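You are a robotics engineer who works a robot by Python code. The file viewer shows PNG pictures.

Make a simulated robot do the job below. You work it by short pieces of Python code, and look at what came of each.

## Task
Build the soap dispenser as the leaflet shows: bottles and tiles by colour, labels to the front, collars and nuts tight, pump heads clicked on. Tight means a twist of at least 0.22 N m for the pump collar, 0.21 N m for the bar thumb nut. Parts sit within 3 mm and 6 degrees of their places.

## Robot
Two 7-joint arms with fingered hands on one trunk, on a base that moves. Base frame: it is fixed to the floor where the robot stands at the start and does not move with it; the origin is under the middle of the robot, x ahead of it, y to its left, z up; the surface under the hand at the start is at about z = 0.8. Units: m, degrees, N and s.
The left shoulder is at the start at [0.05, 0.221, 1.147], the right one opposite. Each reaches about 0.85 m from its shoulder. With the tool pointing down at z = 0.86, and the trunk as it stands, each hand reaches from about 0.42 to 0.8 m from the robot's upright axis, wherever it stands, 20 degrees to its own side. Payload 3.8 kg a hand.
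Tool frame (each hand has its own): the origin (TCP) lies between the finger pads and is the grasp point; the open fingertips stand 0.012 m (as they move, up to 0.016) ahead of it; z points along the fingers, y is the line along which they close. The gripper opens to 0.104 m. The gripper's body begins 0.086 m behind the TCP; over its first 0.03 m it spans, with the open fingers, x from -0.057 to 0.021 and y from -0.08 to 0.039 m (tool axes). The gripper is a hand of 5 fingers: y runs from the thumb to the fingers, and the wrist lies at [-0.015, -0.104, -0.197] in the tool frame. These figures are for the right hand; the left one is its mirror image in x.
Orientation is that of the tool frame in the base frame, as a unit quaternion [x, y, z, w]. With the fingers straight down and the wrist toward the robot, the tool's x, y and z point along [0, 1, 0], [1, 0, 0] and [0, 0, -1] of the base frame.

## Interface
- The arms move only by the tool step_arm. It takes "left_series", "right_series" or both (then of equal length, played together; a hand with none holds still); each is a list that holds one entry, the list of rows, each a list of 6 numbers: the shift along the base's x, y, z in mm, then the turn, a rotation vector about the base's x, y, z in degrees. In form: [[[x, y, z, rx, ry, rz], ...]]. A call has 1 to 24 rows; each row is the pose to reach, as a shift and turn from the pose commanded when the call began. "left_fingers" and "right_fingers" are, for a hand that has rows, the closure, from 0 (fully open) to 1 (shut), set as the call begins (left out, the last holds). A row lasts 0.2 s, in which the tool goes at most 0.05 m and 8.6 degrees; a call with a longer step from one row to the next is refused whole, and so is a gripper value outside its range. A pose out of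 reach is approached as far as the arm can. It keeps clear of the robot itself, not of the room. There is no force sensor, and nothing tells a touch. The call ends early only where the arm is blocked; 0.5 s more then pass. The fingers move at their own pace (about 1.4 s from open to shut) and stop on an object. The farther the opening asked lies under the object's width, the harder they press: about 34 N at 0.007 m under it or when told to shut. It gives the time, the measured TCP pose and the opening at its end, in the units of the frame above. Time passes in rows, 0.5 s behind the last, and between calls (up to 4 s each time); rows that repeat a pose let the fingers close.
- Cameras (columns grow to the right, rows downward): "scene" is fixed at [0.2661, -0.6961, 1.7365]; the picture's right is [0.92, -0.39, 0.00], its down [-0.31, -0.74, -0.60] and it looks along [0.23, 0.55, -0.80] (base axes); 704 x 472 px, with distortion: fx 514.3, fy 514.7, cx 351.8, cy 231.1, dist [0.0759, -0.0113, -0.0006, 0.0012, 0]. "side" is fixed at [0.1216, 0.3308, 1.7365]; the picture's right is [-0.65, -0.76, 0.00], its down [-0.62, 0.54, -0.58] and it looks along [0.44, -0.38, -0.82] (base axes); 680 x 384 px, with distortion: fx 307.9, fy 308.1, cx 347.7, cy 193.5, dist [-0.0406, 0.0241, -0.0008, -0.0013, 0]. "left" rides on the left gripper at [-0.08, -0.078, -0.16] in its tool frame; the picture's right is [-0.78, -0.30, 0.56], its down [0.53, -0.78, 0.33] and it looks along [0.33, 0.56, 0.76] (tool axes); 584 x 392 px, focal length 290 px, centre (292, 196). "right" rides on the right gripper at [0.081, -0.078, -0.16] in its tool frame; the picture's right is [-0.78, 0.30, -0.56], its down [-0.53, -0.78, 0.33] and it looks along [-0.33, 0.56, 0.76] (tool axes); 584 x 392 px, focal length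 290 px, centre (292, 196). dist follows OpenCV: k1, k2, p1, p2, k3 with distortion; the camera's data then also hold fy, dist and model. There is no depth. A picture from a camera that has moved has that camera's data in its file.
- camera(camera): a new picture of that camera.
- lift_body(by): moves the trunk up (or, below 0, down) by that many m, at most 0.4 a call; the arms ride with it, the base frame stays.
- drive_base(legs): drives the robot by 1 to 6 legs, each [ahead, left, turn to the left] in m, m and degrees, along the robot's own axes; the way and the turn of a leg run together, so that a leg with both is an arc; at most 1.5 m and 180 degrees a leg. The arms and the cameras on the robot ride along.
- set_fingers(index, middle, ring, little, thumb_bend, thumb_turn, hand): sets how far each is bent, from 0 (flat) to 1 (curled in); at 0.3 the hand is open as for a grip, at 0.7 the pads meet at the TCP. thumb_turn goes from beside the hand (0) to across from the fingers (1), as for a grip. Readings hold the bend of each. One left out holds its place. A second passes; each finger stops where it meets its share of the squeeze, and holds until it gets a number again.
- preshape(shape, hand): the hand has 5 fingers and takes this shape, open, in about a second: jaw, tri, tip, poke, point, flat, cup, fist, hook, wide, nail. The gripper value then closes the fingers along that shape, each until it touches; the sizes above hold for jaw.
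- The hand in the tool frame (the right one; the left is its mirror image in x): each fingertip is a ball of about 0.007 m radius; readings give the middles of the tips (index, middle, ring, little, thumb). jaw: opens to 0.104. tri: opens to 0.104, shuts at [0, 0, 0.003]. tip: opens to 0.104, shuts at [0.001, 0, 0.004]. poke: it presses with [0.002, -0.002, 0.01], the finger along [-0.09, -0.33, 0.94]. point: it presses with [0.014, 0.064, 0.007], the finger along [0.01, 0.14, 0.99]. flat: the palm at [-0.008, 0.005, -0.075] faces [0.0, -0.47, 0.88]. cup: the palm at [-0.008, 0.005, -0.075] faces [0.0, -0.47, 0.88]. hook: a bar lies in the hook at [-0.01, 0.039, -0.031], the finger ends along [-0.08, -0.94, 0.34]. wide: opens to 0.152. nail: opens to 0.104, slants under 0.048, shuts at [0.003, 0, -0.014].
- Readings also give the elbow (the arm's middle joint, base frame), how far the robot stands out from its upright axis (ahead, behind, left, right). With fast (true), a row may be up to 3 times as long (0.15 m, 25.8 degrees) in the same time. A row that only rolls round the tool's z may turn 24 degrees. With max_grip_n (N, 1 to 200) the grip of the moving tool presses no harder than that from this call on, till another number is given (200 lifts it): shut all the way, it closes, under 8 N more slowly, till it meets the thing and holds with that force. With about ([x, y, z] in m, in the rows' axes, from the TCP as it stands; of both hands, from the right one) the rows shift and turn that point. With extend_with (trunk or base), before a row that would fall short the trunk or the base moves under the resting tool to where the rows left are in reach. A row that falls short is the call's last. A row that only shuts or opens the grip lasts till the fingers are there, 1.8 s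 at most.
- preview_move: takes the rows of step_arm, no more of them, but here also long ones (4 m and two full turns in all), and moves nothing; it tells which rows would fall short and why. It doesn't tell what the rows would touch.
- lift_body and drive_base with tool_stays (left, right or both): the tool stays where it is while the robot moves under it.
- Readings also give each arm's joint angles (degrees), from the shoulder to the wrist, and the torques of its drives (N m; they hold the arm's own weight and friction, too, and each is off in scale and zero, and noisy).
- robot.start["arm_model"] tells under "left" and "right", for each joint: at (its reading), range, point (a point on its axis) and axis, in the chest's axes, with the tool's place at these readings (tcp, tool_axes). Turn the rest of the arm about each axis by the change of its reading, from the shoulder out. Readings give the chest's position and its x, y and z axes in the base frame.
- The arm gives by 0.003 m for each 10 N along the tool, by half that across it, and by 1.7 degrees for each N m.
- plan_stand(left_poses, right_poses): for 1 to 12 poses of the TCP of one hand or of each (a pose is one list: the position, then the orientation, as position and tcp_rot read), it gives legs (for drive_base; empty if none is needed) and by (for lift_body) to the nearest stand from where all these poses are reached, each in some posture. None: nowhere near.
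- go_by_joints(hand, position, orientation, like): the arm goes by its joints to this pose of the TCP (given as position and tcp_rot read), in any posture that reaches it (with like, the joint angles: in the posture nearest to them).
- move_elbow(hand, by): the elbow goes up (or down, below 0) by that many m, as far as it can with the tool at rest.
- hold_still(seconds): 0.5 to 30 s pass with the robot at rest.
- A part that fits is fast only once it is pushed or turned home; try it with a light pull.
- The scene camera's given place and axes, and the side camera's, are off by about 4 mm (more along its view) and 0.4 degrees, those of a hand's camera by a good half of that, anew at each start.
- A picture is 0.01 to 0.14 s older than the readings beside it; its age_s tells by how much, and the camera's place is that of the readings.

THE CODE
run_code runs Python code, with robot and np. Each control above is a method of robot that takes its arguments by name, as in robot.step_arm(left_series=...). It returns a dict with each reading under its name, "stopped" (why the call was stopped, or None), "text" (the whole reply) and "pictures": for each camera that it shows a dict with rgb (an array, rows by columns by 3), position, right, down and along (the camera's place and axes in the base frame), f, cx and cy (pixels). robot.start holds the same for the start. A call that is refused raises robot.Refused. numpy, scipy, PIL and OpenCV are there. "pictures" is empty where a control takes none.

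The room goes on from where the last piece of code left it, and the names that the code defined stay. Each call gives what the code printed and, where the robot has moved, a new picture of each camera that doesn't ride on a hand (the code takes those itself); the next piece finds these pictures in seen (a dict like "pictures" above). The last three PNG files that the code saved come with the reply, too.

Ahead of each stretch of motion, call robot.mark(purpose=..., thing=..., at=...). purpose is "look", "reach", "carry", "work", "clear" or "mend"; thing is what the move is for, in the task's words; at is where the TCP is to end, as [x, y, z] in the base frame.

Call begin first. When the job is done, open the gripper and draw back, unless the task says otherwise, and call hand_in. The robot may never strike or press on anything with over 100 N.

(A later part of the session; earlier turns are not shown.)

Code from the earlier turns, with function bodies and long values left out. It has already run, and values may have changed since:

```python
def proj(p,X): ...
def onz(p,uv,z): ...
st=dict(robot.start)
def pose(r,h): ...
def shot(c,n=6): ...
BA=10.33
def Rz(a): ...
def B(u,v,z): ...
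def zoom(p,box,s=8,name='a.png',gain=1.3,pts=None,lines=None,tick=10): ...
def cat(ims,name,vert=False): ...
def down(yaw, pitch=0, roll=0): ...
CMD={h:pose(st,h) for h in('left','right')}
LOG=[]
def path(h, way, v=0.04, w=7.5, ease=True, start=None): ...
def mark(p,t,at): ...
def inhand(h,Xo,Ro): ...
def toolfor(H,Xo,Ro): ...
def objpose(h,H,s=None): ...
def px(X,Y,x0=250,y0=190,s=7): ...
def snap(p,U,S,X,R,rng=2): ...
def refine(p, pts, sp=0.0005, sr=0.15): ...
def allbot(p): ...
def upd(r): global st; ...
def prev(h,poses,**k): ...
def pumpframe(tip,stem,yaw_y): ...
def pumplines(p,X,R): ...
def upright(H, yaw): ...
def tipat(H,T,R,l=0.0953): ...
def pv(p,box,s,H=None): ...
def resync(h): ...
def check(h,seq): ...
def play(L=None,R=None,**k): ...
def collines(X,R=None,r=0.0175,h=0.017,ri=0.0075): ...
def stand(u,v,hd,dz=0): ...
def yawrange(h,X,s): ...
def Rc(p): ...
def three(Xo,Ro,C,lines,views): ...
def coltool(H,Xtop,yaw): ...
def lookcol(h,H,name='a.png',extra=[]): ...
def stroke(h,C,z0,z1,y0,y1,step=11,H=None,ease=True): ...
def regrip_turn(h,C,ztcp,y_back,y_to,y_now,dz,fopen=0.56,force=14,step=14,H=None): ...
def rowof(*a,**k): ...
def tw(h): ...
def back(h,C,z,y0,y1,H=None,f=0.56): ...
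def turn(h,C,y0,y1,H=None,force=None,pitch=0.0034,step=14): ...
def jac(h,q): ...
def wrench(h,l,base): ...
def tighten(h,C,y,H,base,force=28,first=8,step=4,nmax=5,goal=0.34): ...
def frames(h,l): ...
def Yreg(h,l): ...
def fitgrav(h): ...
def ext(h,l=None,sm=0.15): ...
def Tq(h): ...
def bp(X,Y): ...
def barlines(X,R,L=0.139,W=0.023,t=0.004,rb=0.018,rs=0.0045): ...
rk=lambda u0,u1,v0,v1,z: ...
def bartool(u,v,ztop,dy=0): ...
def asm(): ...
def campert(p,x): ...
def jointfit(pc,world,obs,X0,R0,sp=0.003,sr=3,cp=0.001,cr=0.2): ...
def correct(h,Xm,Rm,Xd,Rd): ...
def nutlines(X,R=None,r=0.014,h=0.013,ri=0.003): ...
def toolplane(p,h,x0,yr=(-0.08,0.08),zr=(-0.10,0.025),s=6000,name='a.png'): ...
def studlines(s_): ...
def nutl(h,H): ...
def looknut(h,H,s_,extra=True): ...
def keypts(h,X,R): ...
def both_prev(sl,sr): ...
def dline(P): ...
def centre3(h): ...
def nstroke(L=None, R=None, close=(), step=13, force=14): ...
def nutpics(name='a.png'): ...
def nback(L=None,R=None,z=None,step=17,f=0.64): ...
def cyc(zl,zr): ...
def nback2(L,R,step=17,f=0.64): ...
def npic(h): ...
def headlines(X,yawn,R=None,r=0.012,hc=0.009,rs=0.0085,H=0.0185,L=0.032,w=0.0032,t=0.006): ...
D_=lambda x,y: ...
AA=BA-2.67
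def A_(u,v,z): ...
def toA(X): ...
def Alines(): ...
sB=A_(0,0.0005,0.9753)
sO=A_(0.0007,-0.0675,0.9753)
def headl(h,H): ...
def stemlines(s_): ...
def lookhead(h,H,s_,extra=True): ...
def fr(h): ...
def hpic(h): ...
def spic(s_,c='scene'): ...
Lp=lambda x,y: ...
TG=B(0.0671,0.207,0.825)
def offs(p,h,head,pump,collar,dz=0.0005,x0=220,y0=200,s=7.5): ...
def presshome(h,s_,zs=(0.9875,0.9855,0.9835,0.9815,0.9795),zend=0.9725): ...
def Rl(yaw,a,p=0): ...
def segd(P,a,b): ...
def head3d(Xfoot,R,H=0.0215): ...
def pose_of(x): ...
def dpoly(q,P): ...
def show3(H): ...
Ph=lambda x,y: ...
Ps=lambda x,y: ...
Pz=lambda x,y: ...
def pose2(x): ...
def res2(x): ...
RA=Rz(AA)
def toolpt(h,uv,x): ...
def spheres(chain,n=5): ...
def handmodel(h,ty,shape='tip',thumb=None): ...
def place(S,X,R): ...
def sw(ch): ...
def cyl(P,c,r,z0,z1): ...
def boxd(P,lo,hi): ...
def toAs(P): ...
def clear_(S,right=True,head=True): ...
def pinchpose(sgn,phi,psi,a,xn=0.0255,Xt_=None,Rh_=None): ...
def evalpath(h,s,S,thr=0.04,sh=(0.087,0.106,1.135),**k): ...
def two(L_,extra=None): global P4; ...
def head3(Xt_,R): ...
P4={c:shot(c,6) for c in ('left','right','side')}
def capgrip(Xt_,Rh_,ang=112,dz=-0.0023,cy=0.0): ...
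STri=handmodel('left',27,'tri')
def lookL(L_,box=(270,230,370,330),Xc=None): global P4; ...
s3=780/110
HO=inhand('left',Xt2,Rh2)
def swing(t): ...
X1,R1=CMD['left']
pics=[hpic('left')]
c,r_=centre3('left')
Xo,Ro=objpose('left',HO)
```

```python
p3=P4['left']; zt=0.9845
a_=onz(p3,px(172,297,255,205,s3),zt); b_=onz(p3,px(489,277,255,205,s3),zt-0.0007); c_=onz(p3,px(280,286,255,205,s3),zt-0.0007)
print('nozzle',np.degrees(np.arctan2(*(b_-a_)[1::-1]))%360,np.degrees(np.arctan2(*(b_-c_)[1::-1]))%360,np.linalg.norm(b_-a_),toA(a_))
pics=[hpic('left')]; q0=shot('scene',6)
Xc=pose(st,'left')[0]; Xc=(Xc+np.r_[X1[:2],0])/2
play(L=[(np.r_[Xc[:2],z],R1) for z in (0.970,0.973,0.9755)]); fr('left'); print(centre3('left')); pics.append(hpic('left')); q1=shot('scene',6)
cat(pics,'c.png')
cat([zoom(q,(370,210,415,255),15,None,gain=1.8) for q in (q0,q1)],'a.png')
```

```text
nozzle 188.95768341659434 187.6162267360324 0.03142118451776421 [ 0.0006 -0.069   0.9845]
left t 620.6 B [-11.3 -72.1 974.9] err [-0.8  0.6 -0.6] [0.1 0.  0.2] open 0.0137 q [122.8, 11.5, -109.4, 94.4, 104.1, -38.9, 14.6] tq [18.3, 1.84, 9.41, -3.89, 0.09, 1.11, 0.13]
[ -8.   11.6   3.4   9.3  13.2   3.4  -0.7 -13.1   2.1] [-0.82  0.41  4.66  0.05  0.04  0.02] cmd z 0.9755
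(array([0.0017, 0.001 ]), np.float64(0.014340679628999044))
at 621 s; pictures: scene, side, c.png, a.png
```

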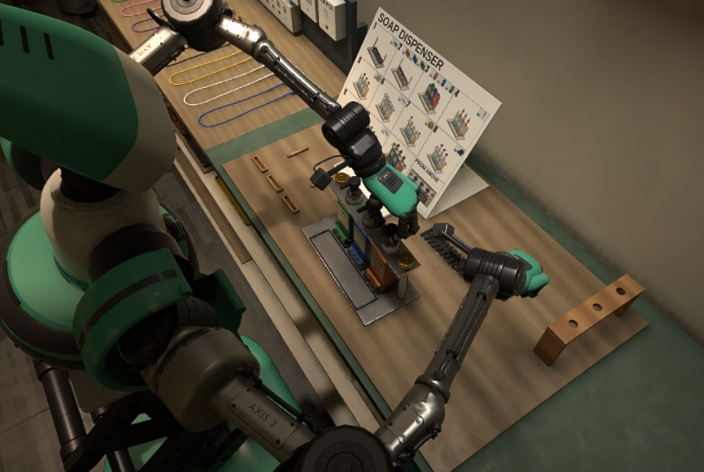

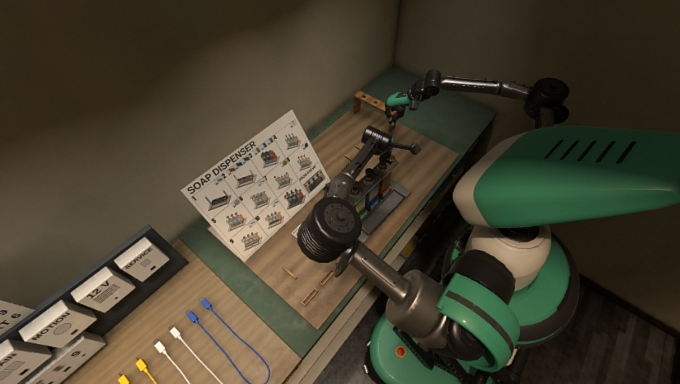

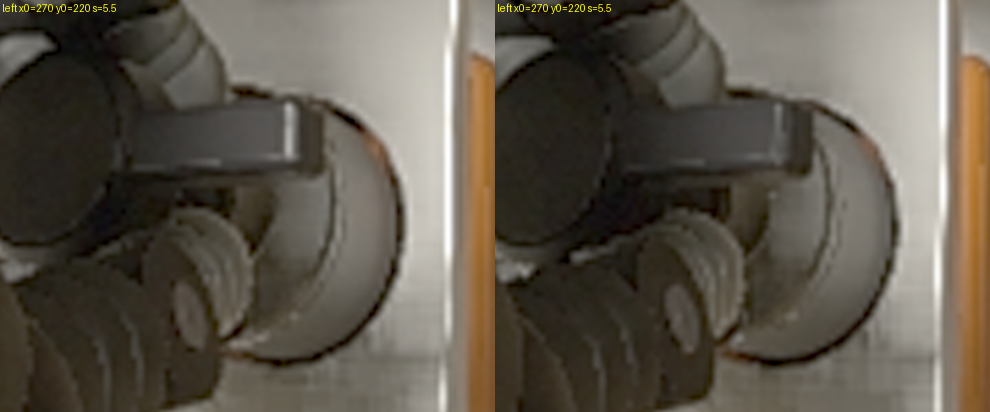

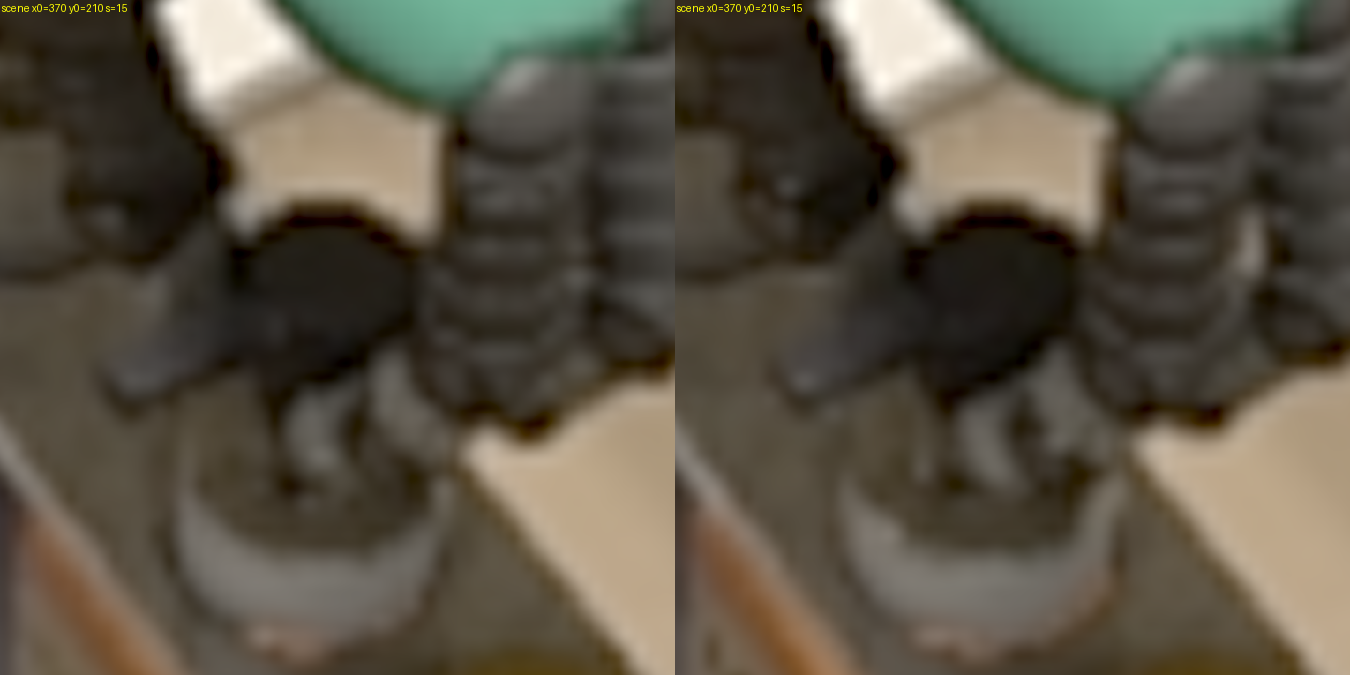

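```python
mark('clear','pump head',np.r_[sO[:2],1.02])
play(L=[(np.r_[Xc[:2],0.9735],R1)],lf=0.62)
print(st['left_opening'])
RT=down(BA-0.45)
way=[(np.r_[Xc[:2],1.012],R1),(A_(0.02,0.02,1.035),down(-35)),(B(0.058,0.19,1.0),down(0)),(np.r_[TG[:2],0.93],RT),(np.r_[TG[:2],0.862],RT)]
s=path('left',way,v=0.035); 
print(len(s),[round(1000*min(clear_(place(STri,X,R),right=False,head=False).values())) for X,R in s])
if st['left_opening']>0.033:
    play(L=s[:2]); Ph=shot('left',5)
    mark('reach','drip tray',TG)
    play(L=path('left',way[1:],v=0.04),lf=0.76)
    zoom(Ph,(0,0,584,392),2.4,'a.png',gain=1.5)
    PT=shot('left',6); zoom(PT,(0,0,584,392),2.4,'b.png',gain=1.1,pts=[TG])
```

```text
left t 621.3 B [-12.1 -72.7 974. ] err [-1.5 -0.1  0.5] [0.  0.  0.2] open 0.0185 q [122.7, 11.4, -109.4, 94.4, 104.0, -38.8, 14.8] tq [16.99, 2.22, 8.36, -3.45, -0.01, 0.9, 0.13]
0.0185
15 [22, 25, 25, 36, 34, 28, 39, 55, 64, 80, 73, 72, 64, 41, 31]
at 621 s; pictures: scene, side
```

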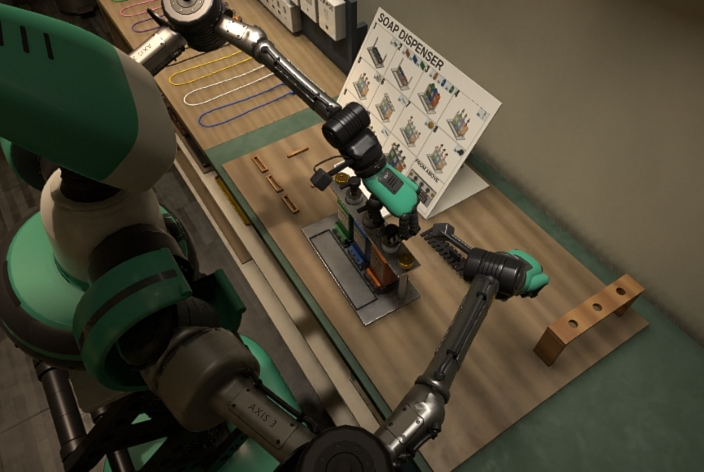

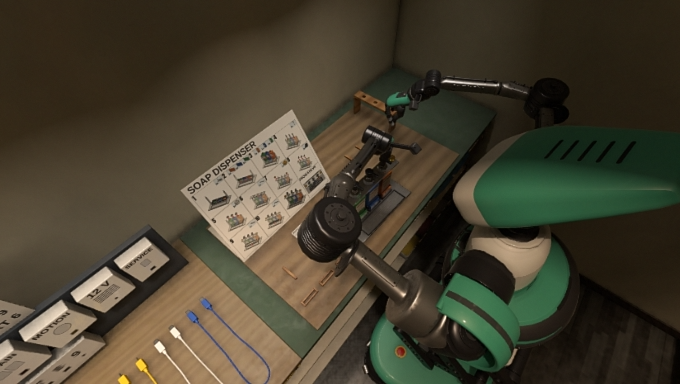

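```python
r=robot.camera(camera='left'); print({k:v for k,v in r.items() if 'left_open' in k or k=='t' or k=='left_fingertips'})
zoom(shot('left',3),(230,180,380,320),5.5,'a.png',gain=1.8)
```

```text
{}
at 622 s; pictures: a.png
```

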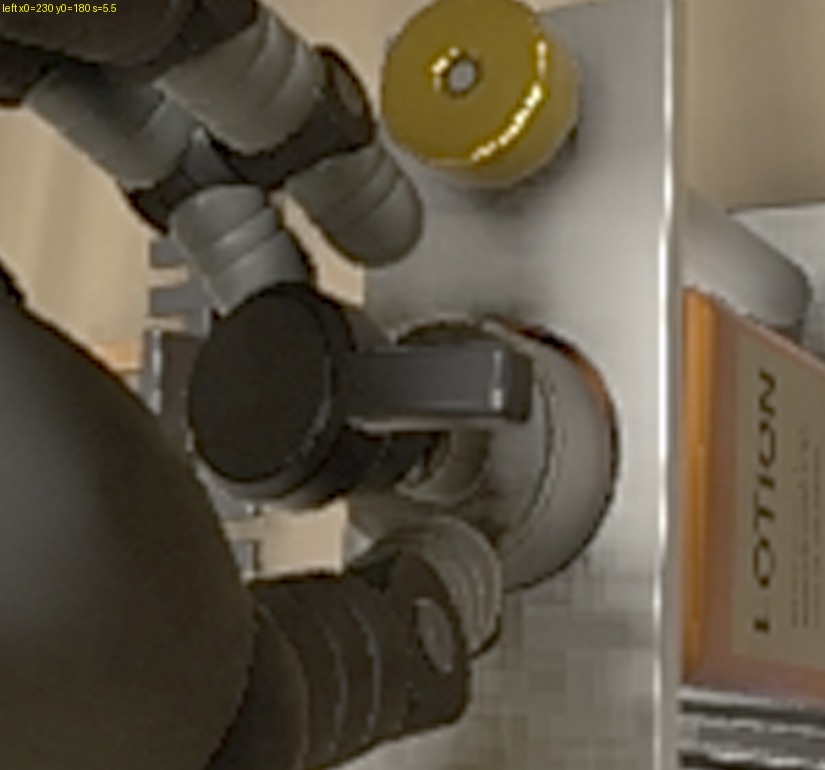

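```python
play(L=[(np.r_[Xc[:2],z],R1) for z in (0.985,1.003,1.015)]); Ph=shot('left',5)
mark('reach','drip tray',TG)
play(L=path('left',way[1:],v=0.04),lf=0.76)
zoom(Ph,(0,0,584,392),2.4,'a.png',gain=1.5)
PT=shot('left',6); zoom(PT,(0,0,584,392),2.4,'b.png',gain=1.0,pts=[TG])
```

```text
left t 622.6 B [ -13.   -73.8 1016.6] err [-2.2 -1.4  1.6] [-0.1 -0.   0.2] open 0.0392 q [124.5, 12.2, -104.8, 92.8, 107.3, -44.3, 12.5] tq [16.96, 1.28, 7.65, -3.71, -0.09, 0.79, 0.03]
left t 625.6 B [ 66.3 207.6 861.9] err [-0.9  0.4 -0.1] [-0.1  0.1 -0.3] open 0.0267 q [118.0, 42.4, -125.2, 112.5, 53.9, -54.2, 85.5] tq [16.26, -0.53, 7.41, -1.02, -0.61, 0.2, 0.14]
at 626 s; pictures: scene, side, a.png, b.png
```

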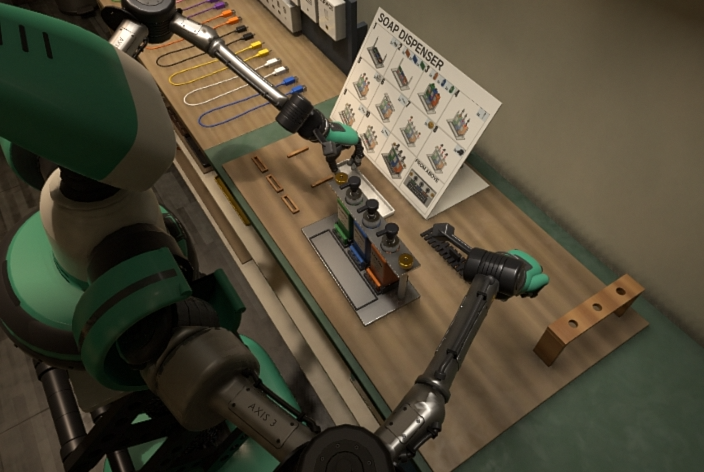

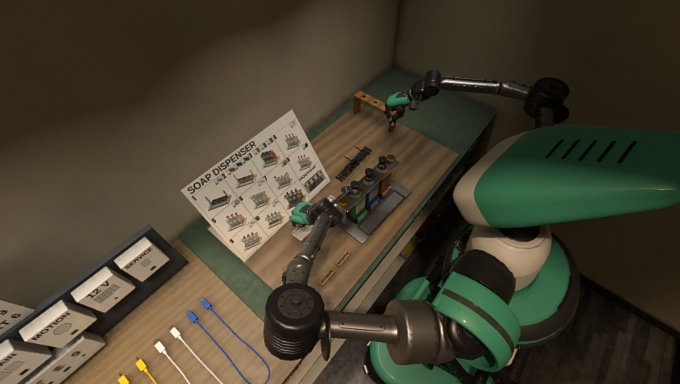

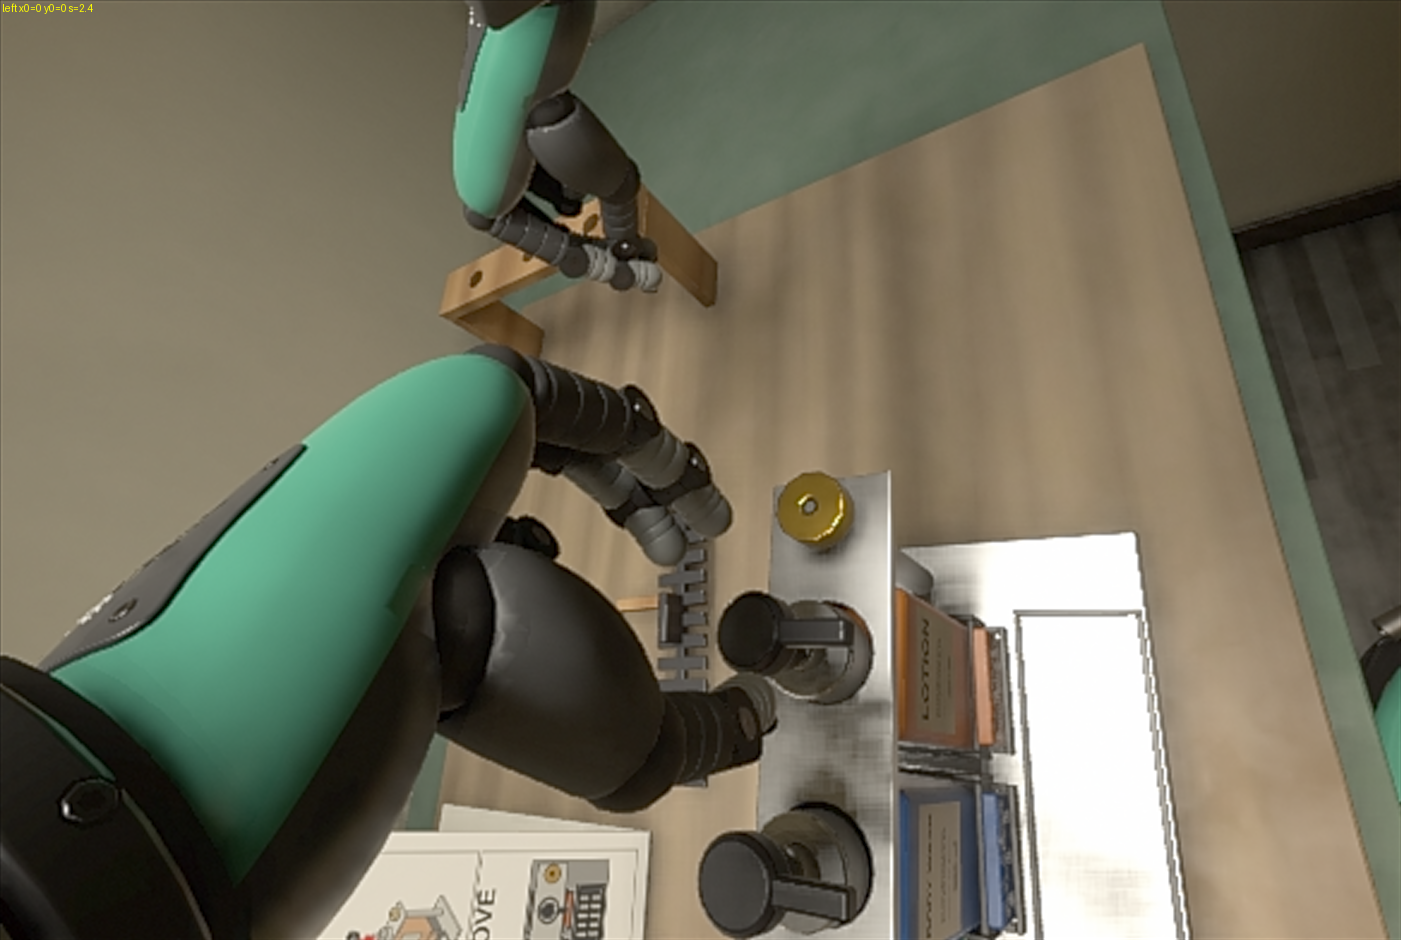

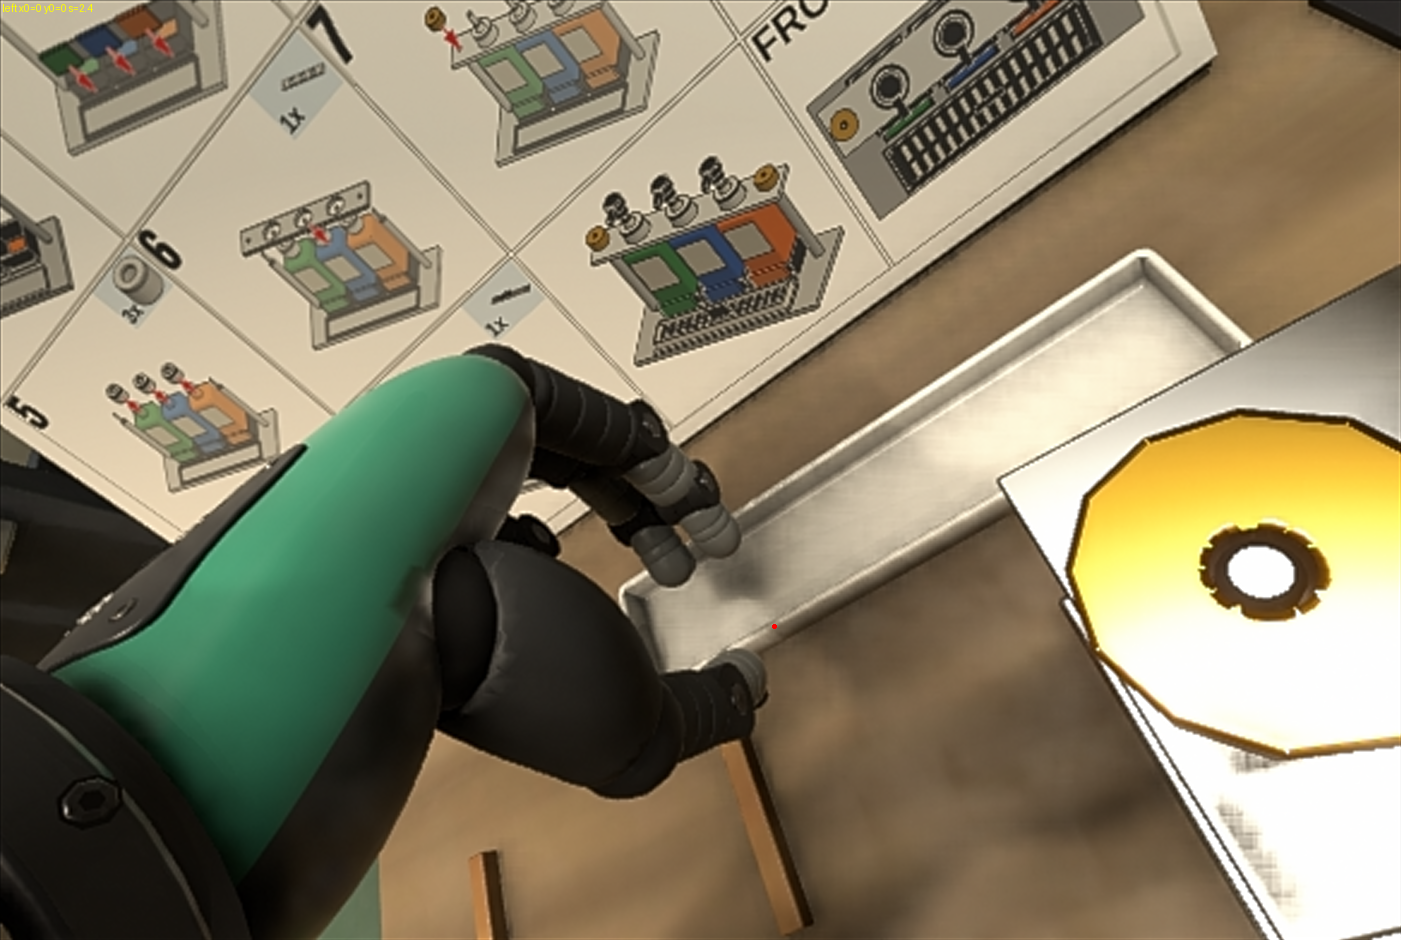

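```python
def hd(p,a,b,z): 
    A=onz(p,np.array(a),z);B_=onz(p,np.array(b),z); return np.degrees(np.arctan2(*(B_-A)[1::-1]))%360
Ln=[]
for s_ in (sO,sB): Ln+=head3(np.r_[s_[:2],0.9845],Rz(AA+180))
cat([zoom(Ph,(280,235,380,392),5.5,None,gain=1.6,lines=Ln),zoom(Ph,(280,235,380,392),5.5,None,gain=1.6)],'a.png')
def traylines(Xc,R,w=0.044,l=0.199,h=0.0143):
    out=[]
    for z,d in ((0,0),(0,0.003),(-h,0)):
        out.append([Xc+R.apply([a*(w/2-d),b*(l/2-d),z]) for a,b in ((-1,-1),(-1,1),(1,1),(1,-1),(-1,-1))])
    return out
XTr=B(0.0873,0.1615,0.8245); RTr=Rz(BA-0.45)
zoom(PT,(240,90,540,300),5,'b.png',gain=0.9,lines=traylines(XTr,RTr),pts=[TG])
```

```text
at 626 s; pictures: a.png, b.png
```

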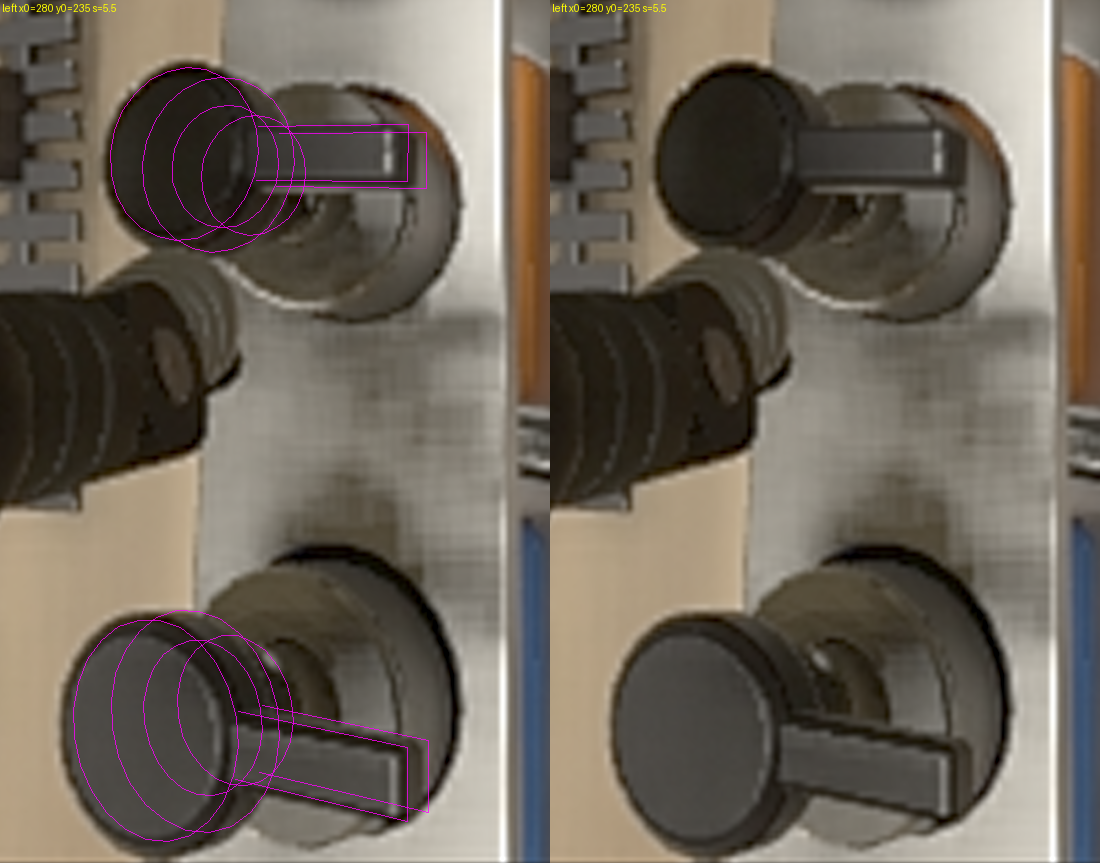

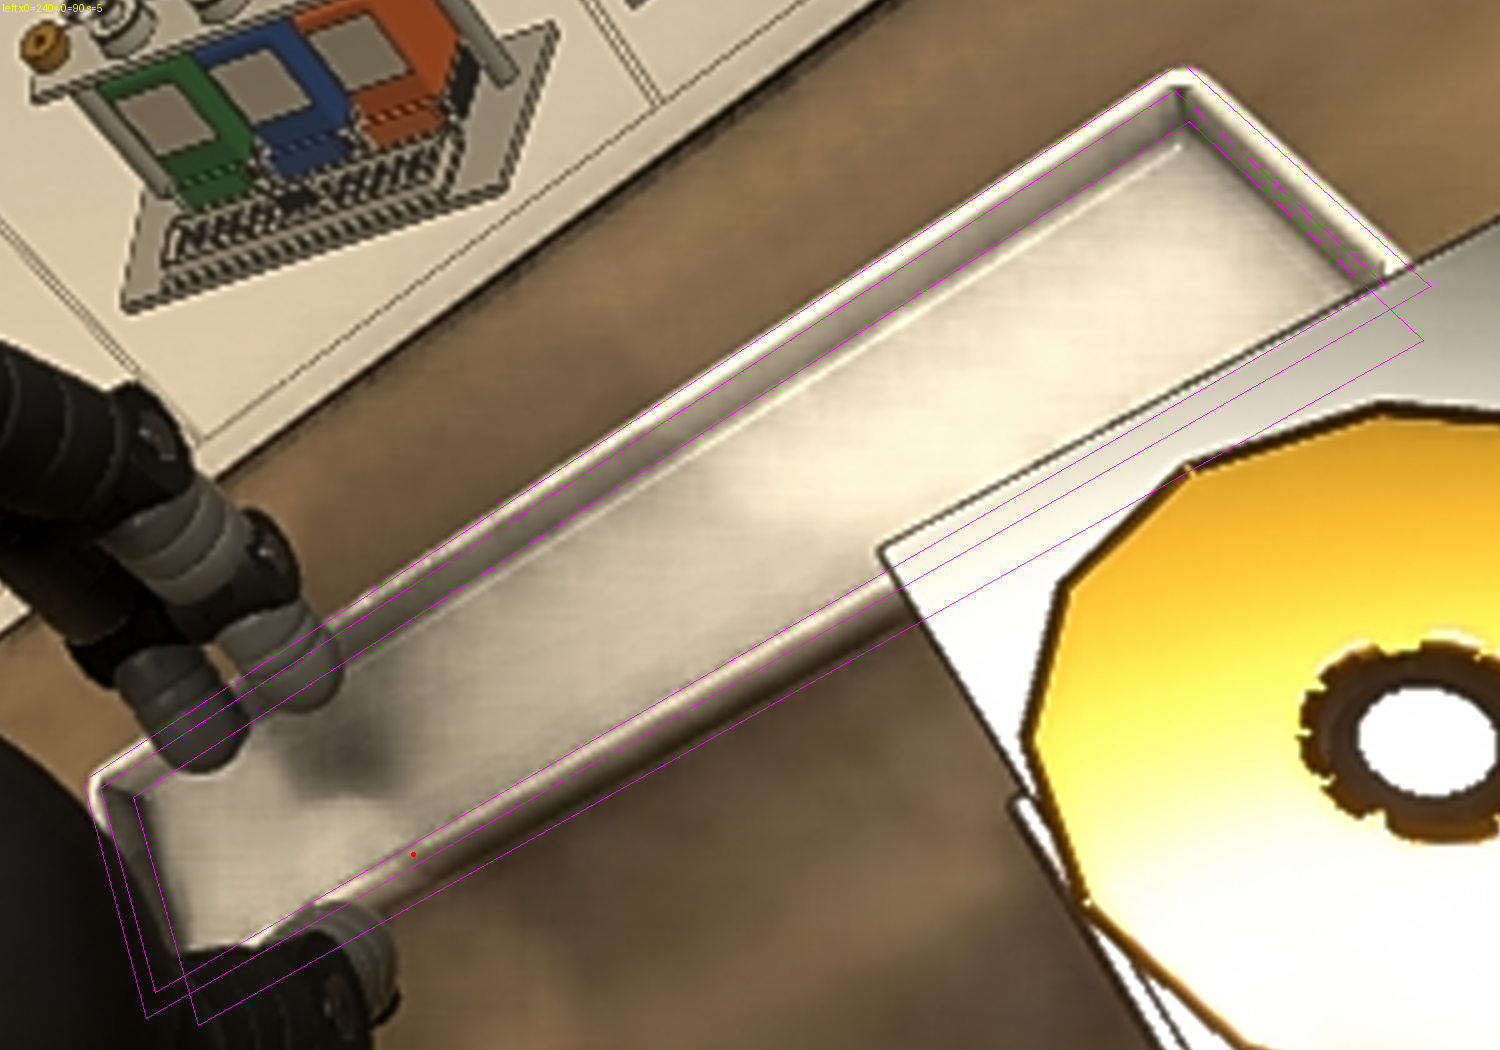

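```python
XTG=np.r_[TG[:2],0.8255]
play(L=[(np.r_[TG[:2],z],RT) for z in (0.853,0.841,0.832,0.827,0.8255)],lf=0.85); fr('left')
pa=shot('left',3)
if abs(ext('left')[0][2])<4:
    play(L=[(XTG,RT)]*3,lf=1.0,max_grip_n=18); fr('left')
pb=shot('left',5)
cat([zoom(p,(220,150,420,330),4,None,gain=1.1,lines=traylines(XTr,RTr)) for p in (pa,pb)],'a.png')
zoom(pb,(0,0,584,392),2.4,'b.png',gain=1.0,lines=traylines(XTr,RTr))
```

```text
left t 627.0 B [ 67.9 207.7 826.3] err [0.7 0.8 0.8] [-0.1  0.1 -0.3] open 0.0133 q [111.2, 42.0, -123.6, 110.4, 47.9, -53.7, 87.6] tq [15.31, -0.65, 6.86, -0.51, -0.54, 0.05, 0.07]
[ -7.9  14.5   3.5   8.5  14.3   4.6   0.  -15.3   3. ] [-0.63  0.16 -0.69  0.03 -0.09  0.04] cmd z 0.8255
left t 628.5 B [ 67.5 207.8 826.3] err [0.3 0.8 0.8] [-0.1  0.1 -0.2] open 0.0004 q [111.2, 42.1, -123.6, 110.5, 47.7, -53.8, 87.7] tq [15.73, -0.42, 6.87, -0.74, -0.36, 0.08, 0.03]
[-8.   4.7  4.9  7.3  6.5  5.   0.  -7.6  3.8] [-1.25  0.63  0.07 -0.06  0.01 -0.03] cmd z 0.8255
at 628 s; pictures: scene, side, a.png, b.png
```

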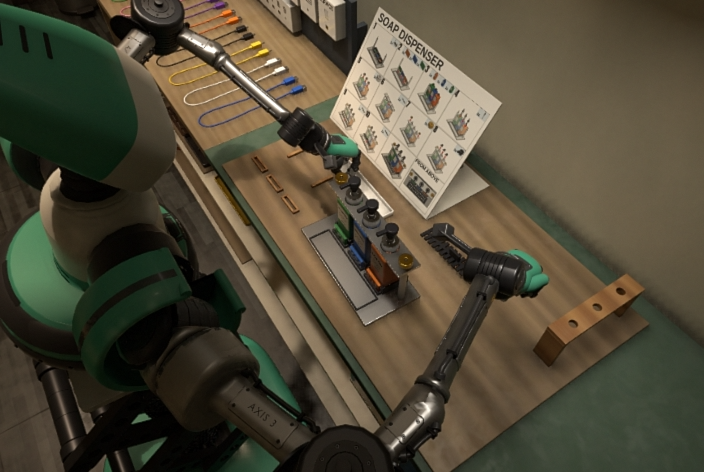

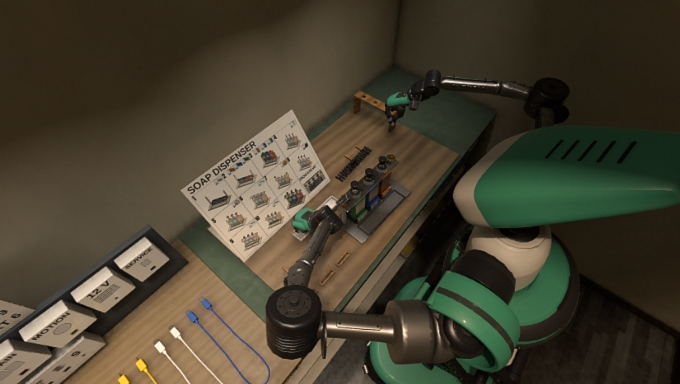

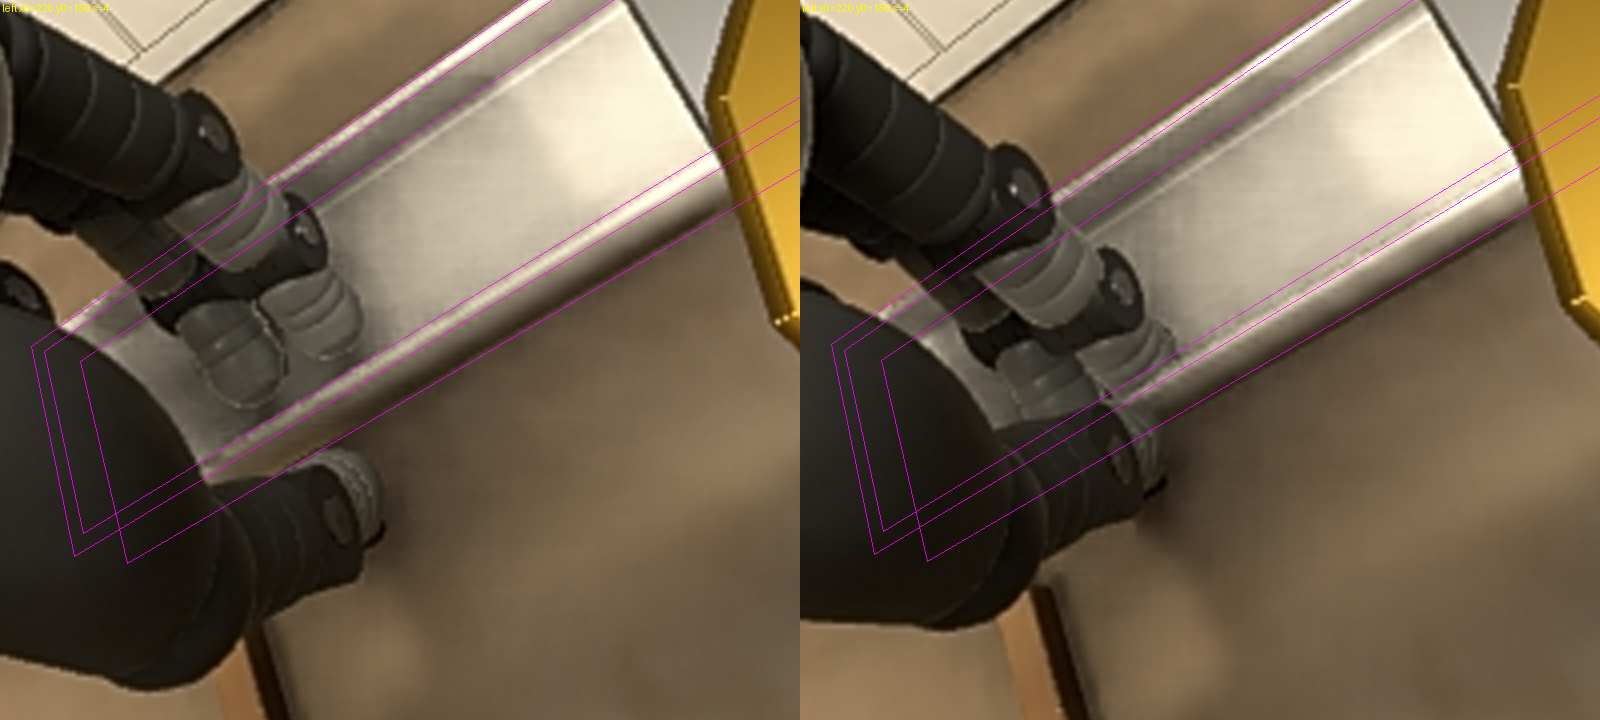

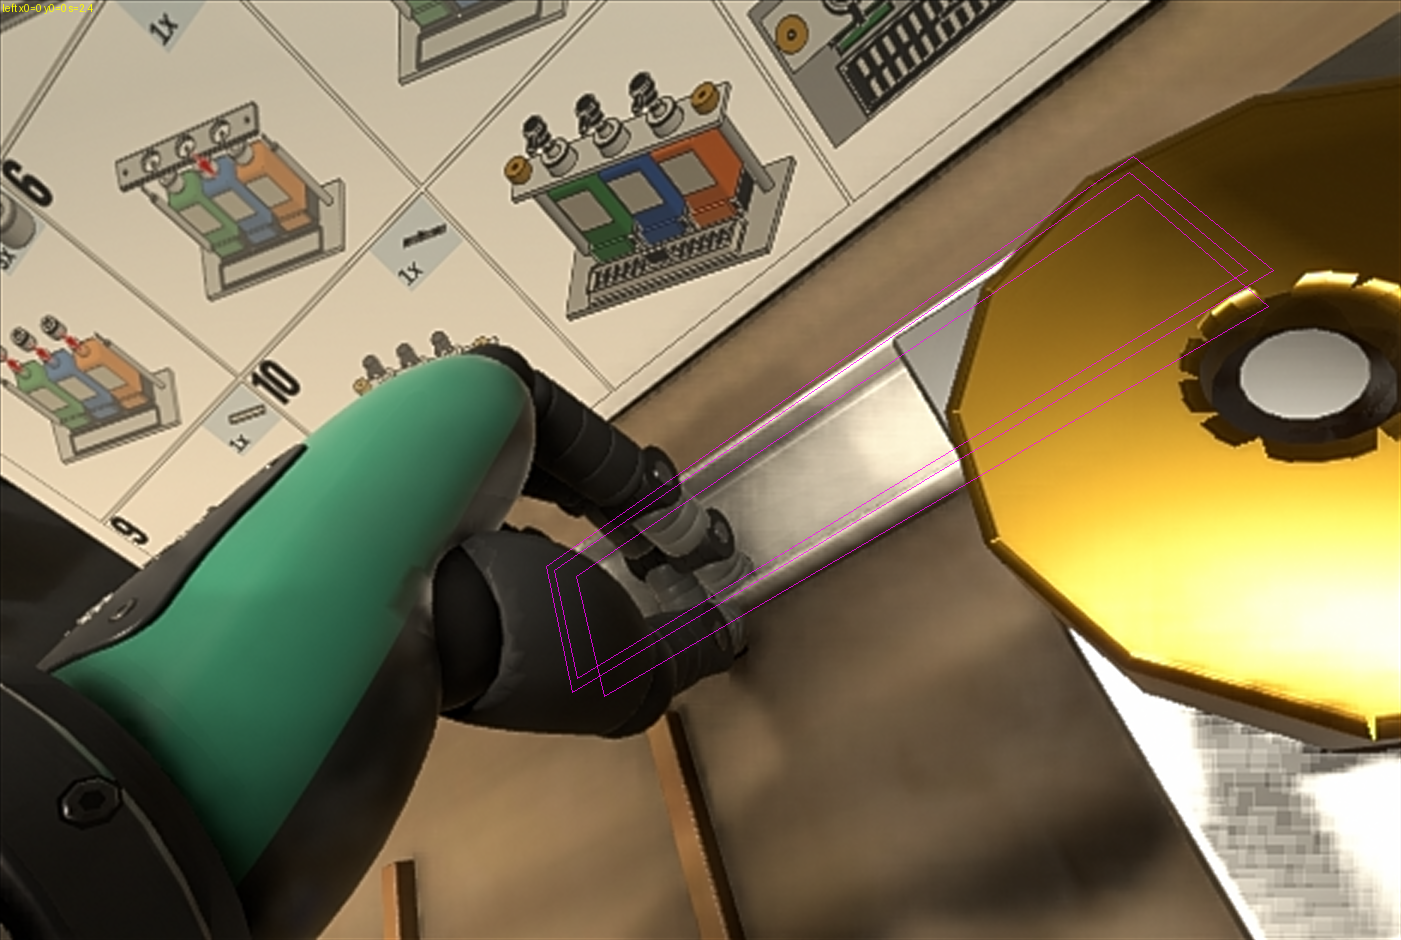

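```python
HT=inhand('left',XTr,RTr)
XF=A_(-0.0697,0,0.8153+0.0143)
mark('carry','drip tray',toolfor(HT,XF,RA)[0])
way=[(np.r_[TG[:2],0.845],RT),(A_(0.058,0.25,0.866),down(BA-2)),(A_(0.045,0.29,0.872),down(AA-10))]
play(L=[(np.r_[TG[:2],z],RT) for z in (0.829,0.836,0.845)]); fr('left')
pa=shot('left',3); q=shot('scene',4)
cat([zoom(pa,(220,100,520,330),3,None,gain=1.1,lines=traylines(*objpose('left',HT))),zoom(q,(320,140,420,240),6.9,None,gain=1.1,lines=traylines(*objpose('left',HT)))],'a.png')
```

```text
left t 629.5 B [ 66.  207.2 846.5] err [-1.1  0.   1.5] [-0.1  0.1 -0.3] open 0.0004 q [113.3, 43.2, -122.4, 112.0, 50.6, -55.3, 85.5] tq [16.04, 0.07, 8.11, -1.15, -0.52, 0.15, 0.06]
[-8.7  5.2  5.2  7.3  6.5  5.   0.  -7.6  3.8] [-1.23  0.89  2.47 -0.12  0.04 -0.05] cmd z 0.8450
at 629 s; pictures: scene, side, a.png
```

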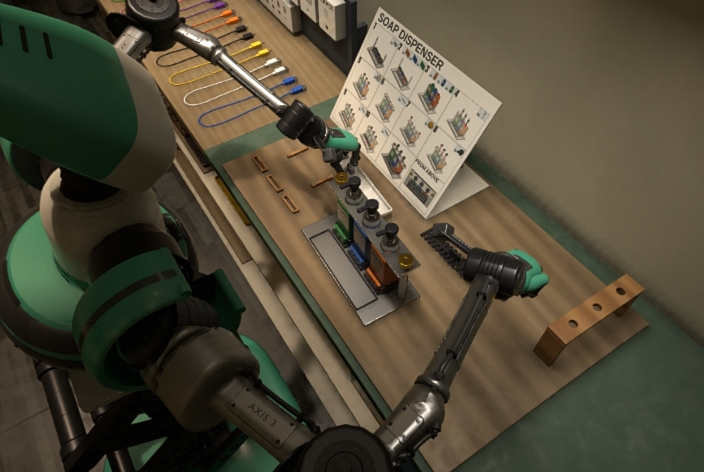

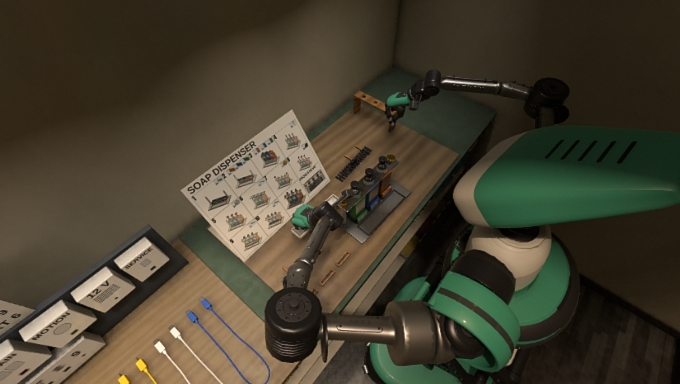

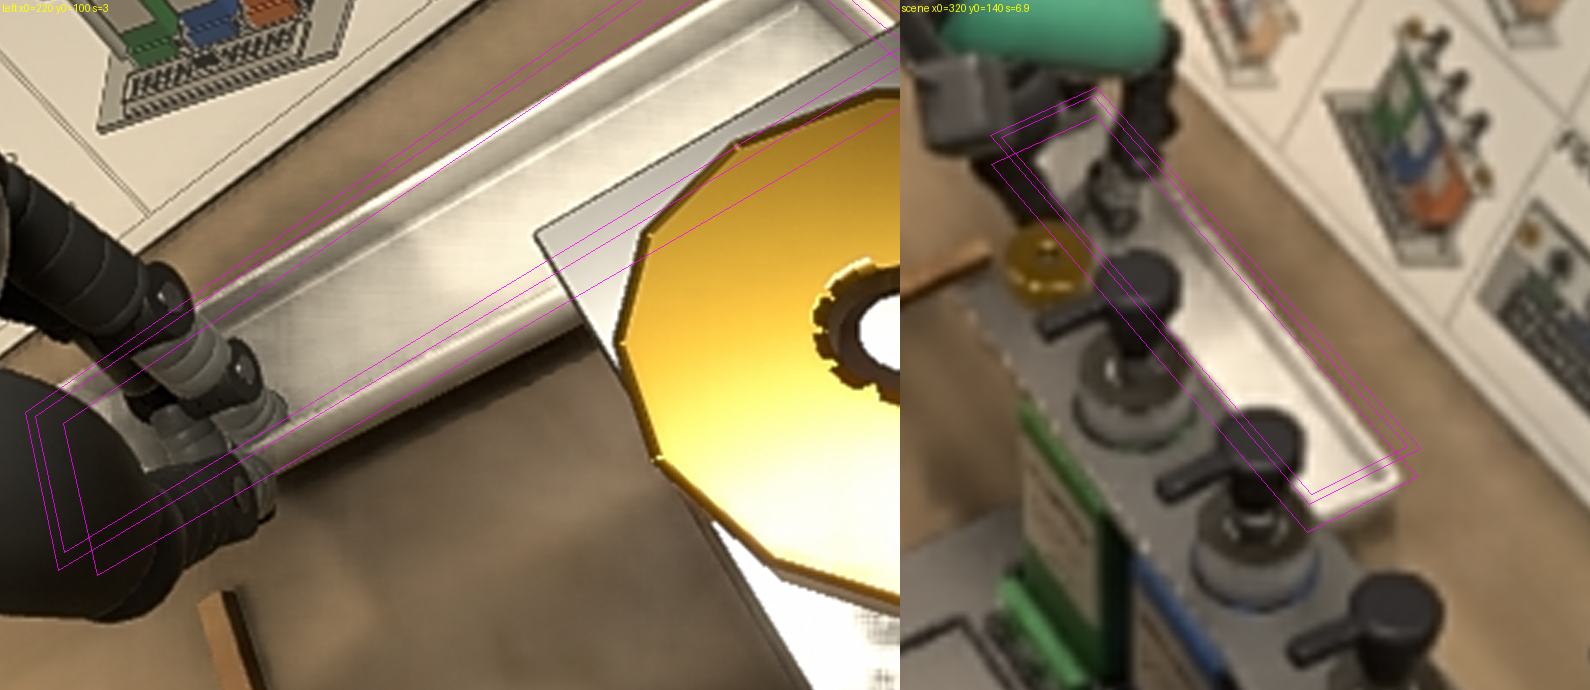

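```python
q=shot('scene',8); pa=shot('left',5); qs=shot('side',8)
L0=traylines(XTr,RTr)
cat([zoom(pa,(400,40,584,200),4.4,None,gain=1.1,lines=L0),zoom(q,(365,190,405,225),20,None,gain=1.1,lines=L0)],'a.png')
uv=proj(qs,XTr); print(uv)
cat([zoom(qs,(285,185,355,250),11,None,gain=1.1,lines=L0),zoom(qs,(285,185,355,250),11,None,gain=1.1)],'b.png')
for l in LOG[-6:]: print(round(l['t'],1),ext('left',l)[0])
```

```text
[316.1502 216.6514]
621.3 [-0.46  0.75  2.27 -0.01  0.01  0.06]
622.6 [ 0.22  0.01  0.43  0.08  0.02 -0.01]
625.6 [-0.74  0.24  0.84 -0.06 -0.1   0.04]
627.0 [-0.63  0.16 -0.69  0.03 -0.09  0.04]
628.5 [-1.25  0.63  0.07 -0.06  0.01 -0.03]
629.5 [-1.23  0.89  2.47 -0.12  0.04 -0.05]
at 629 s; pictures: a.png, b.png
```

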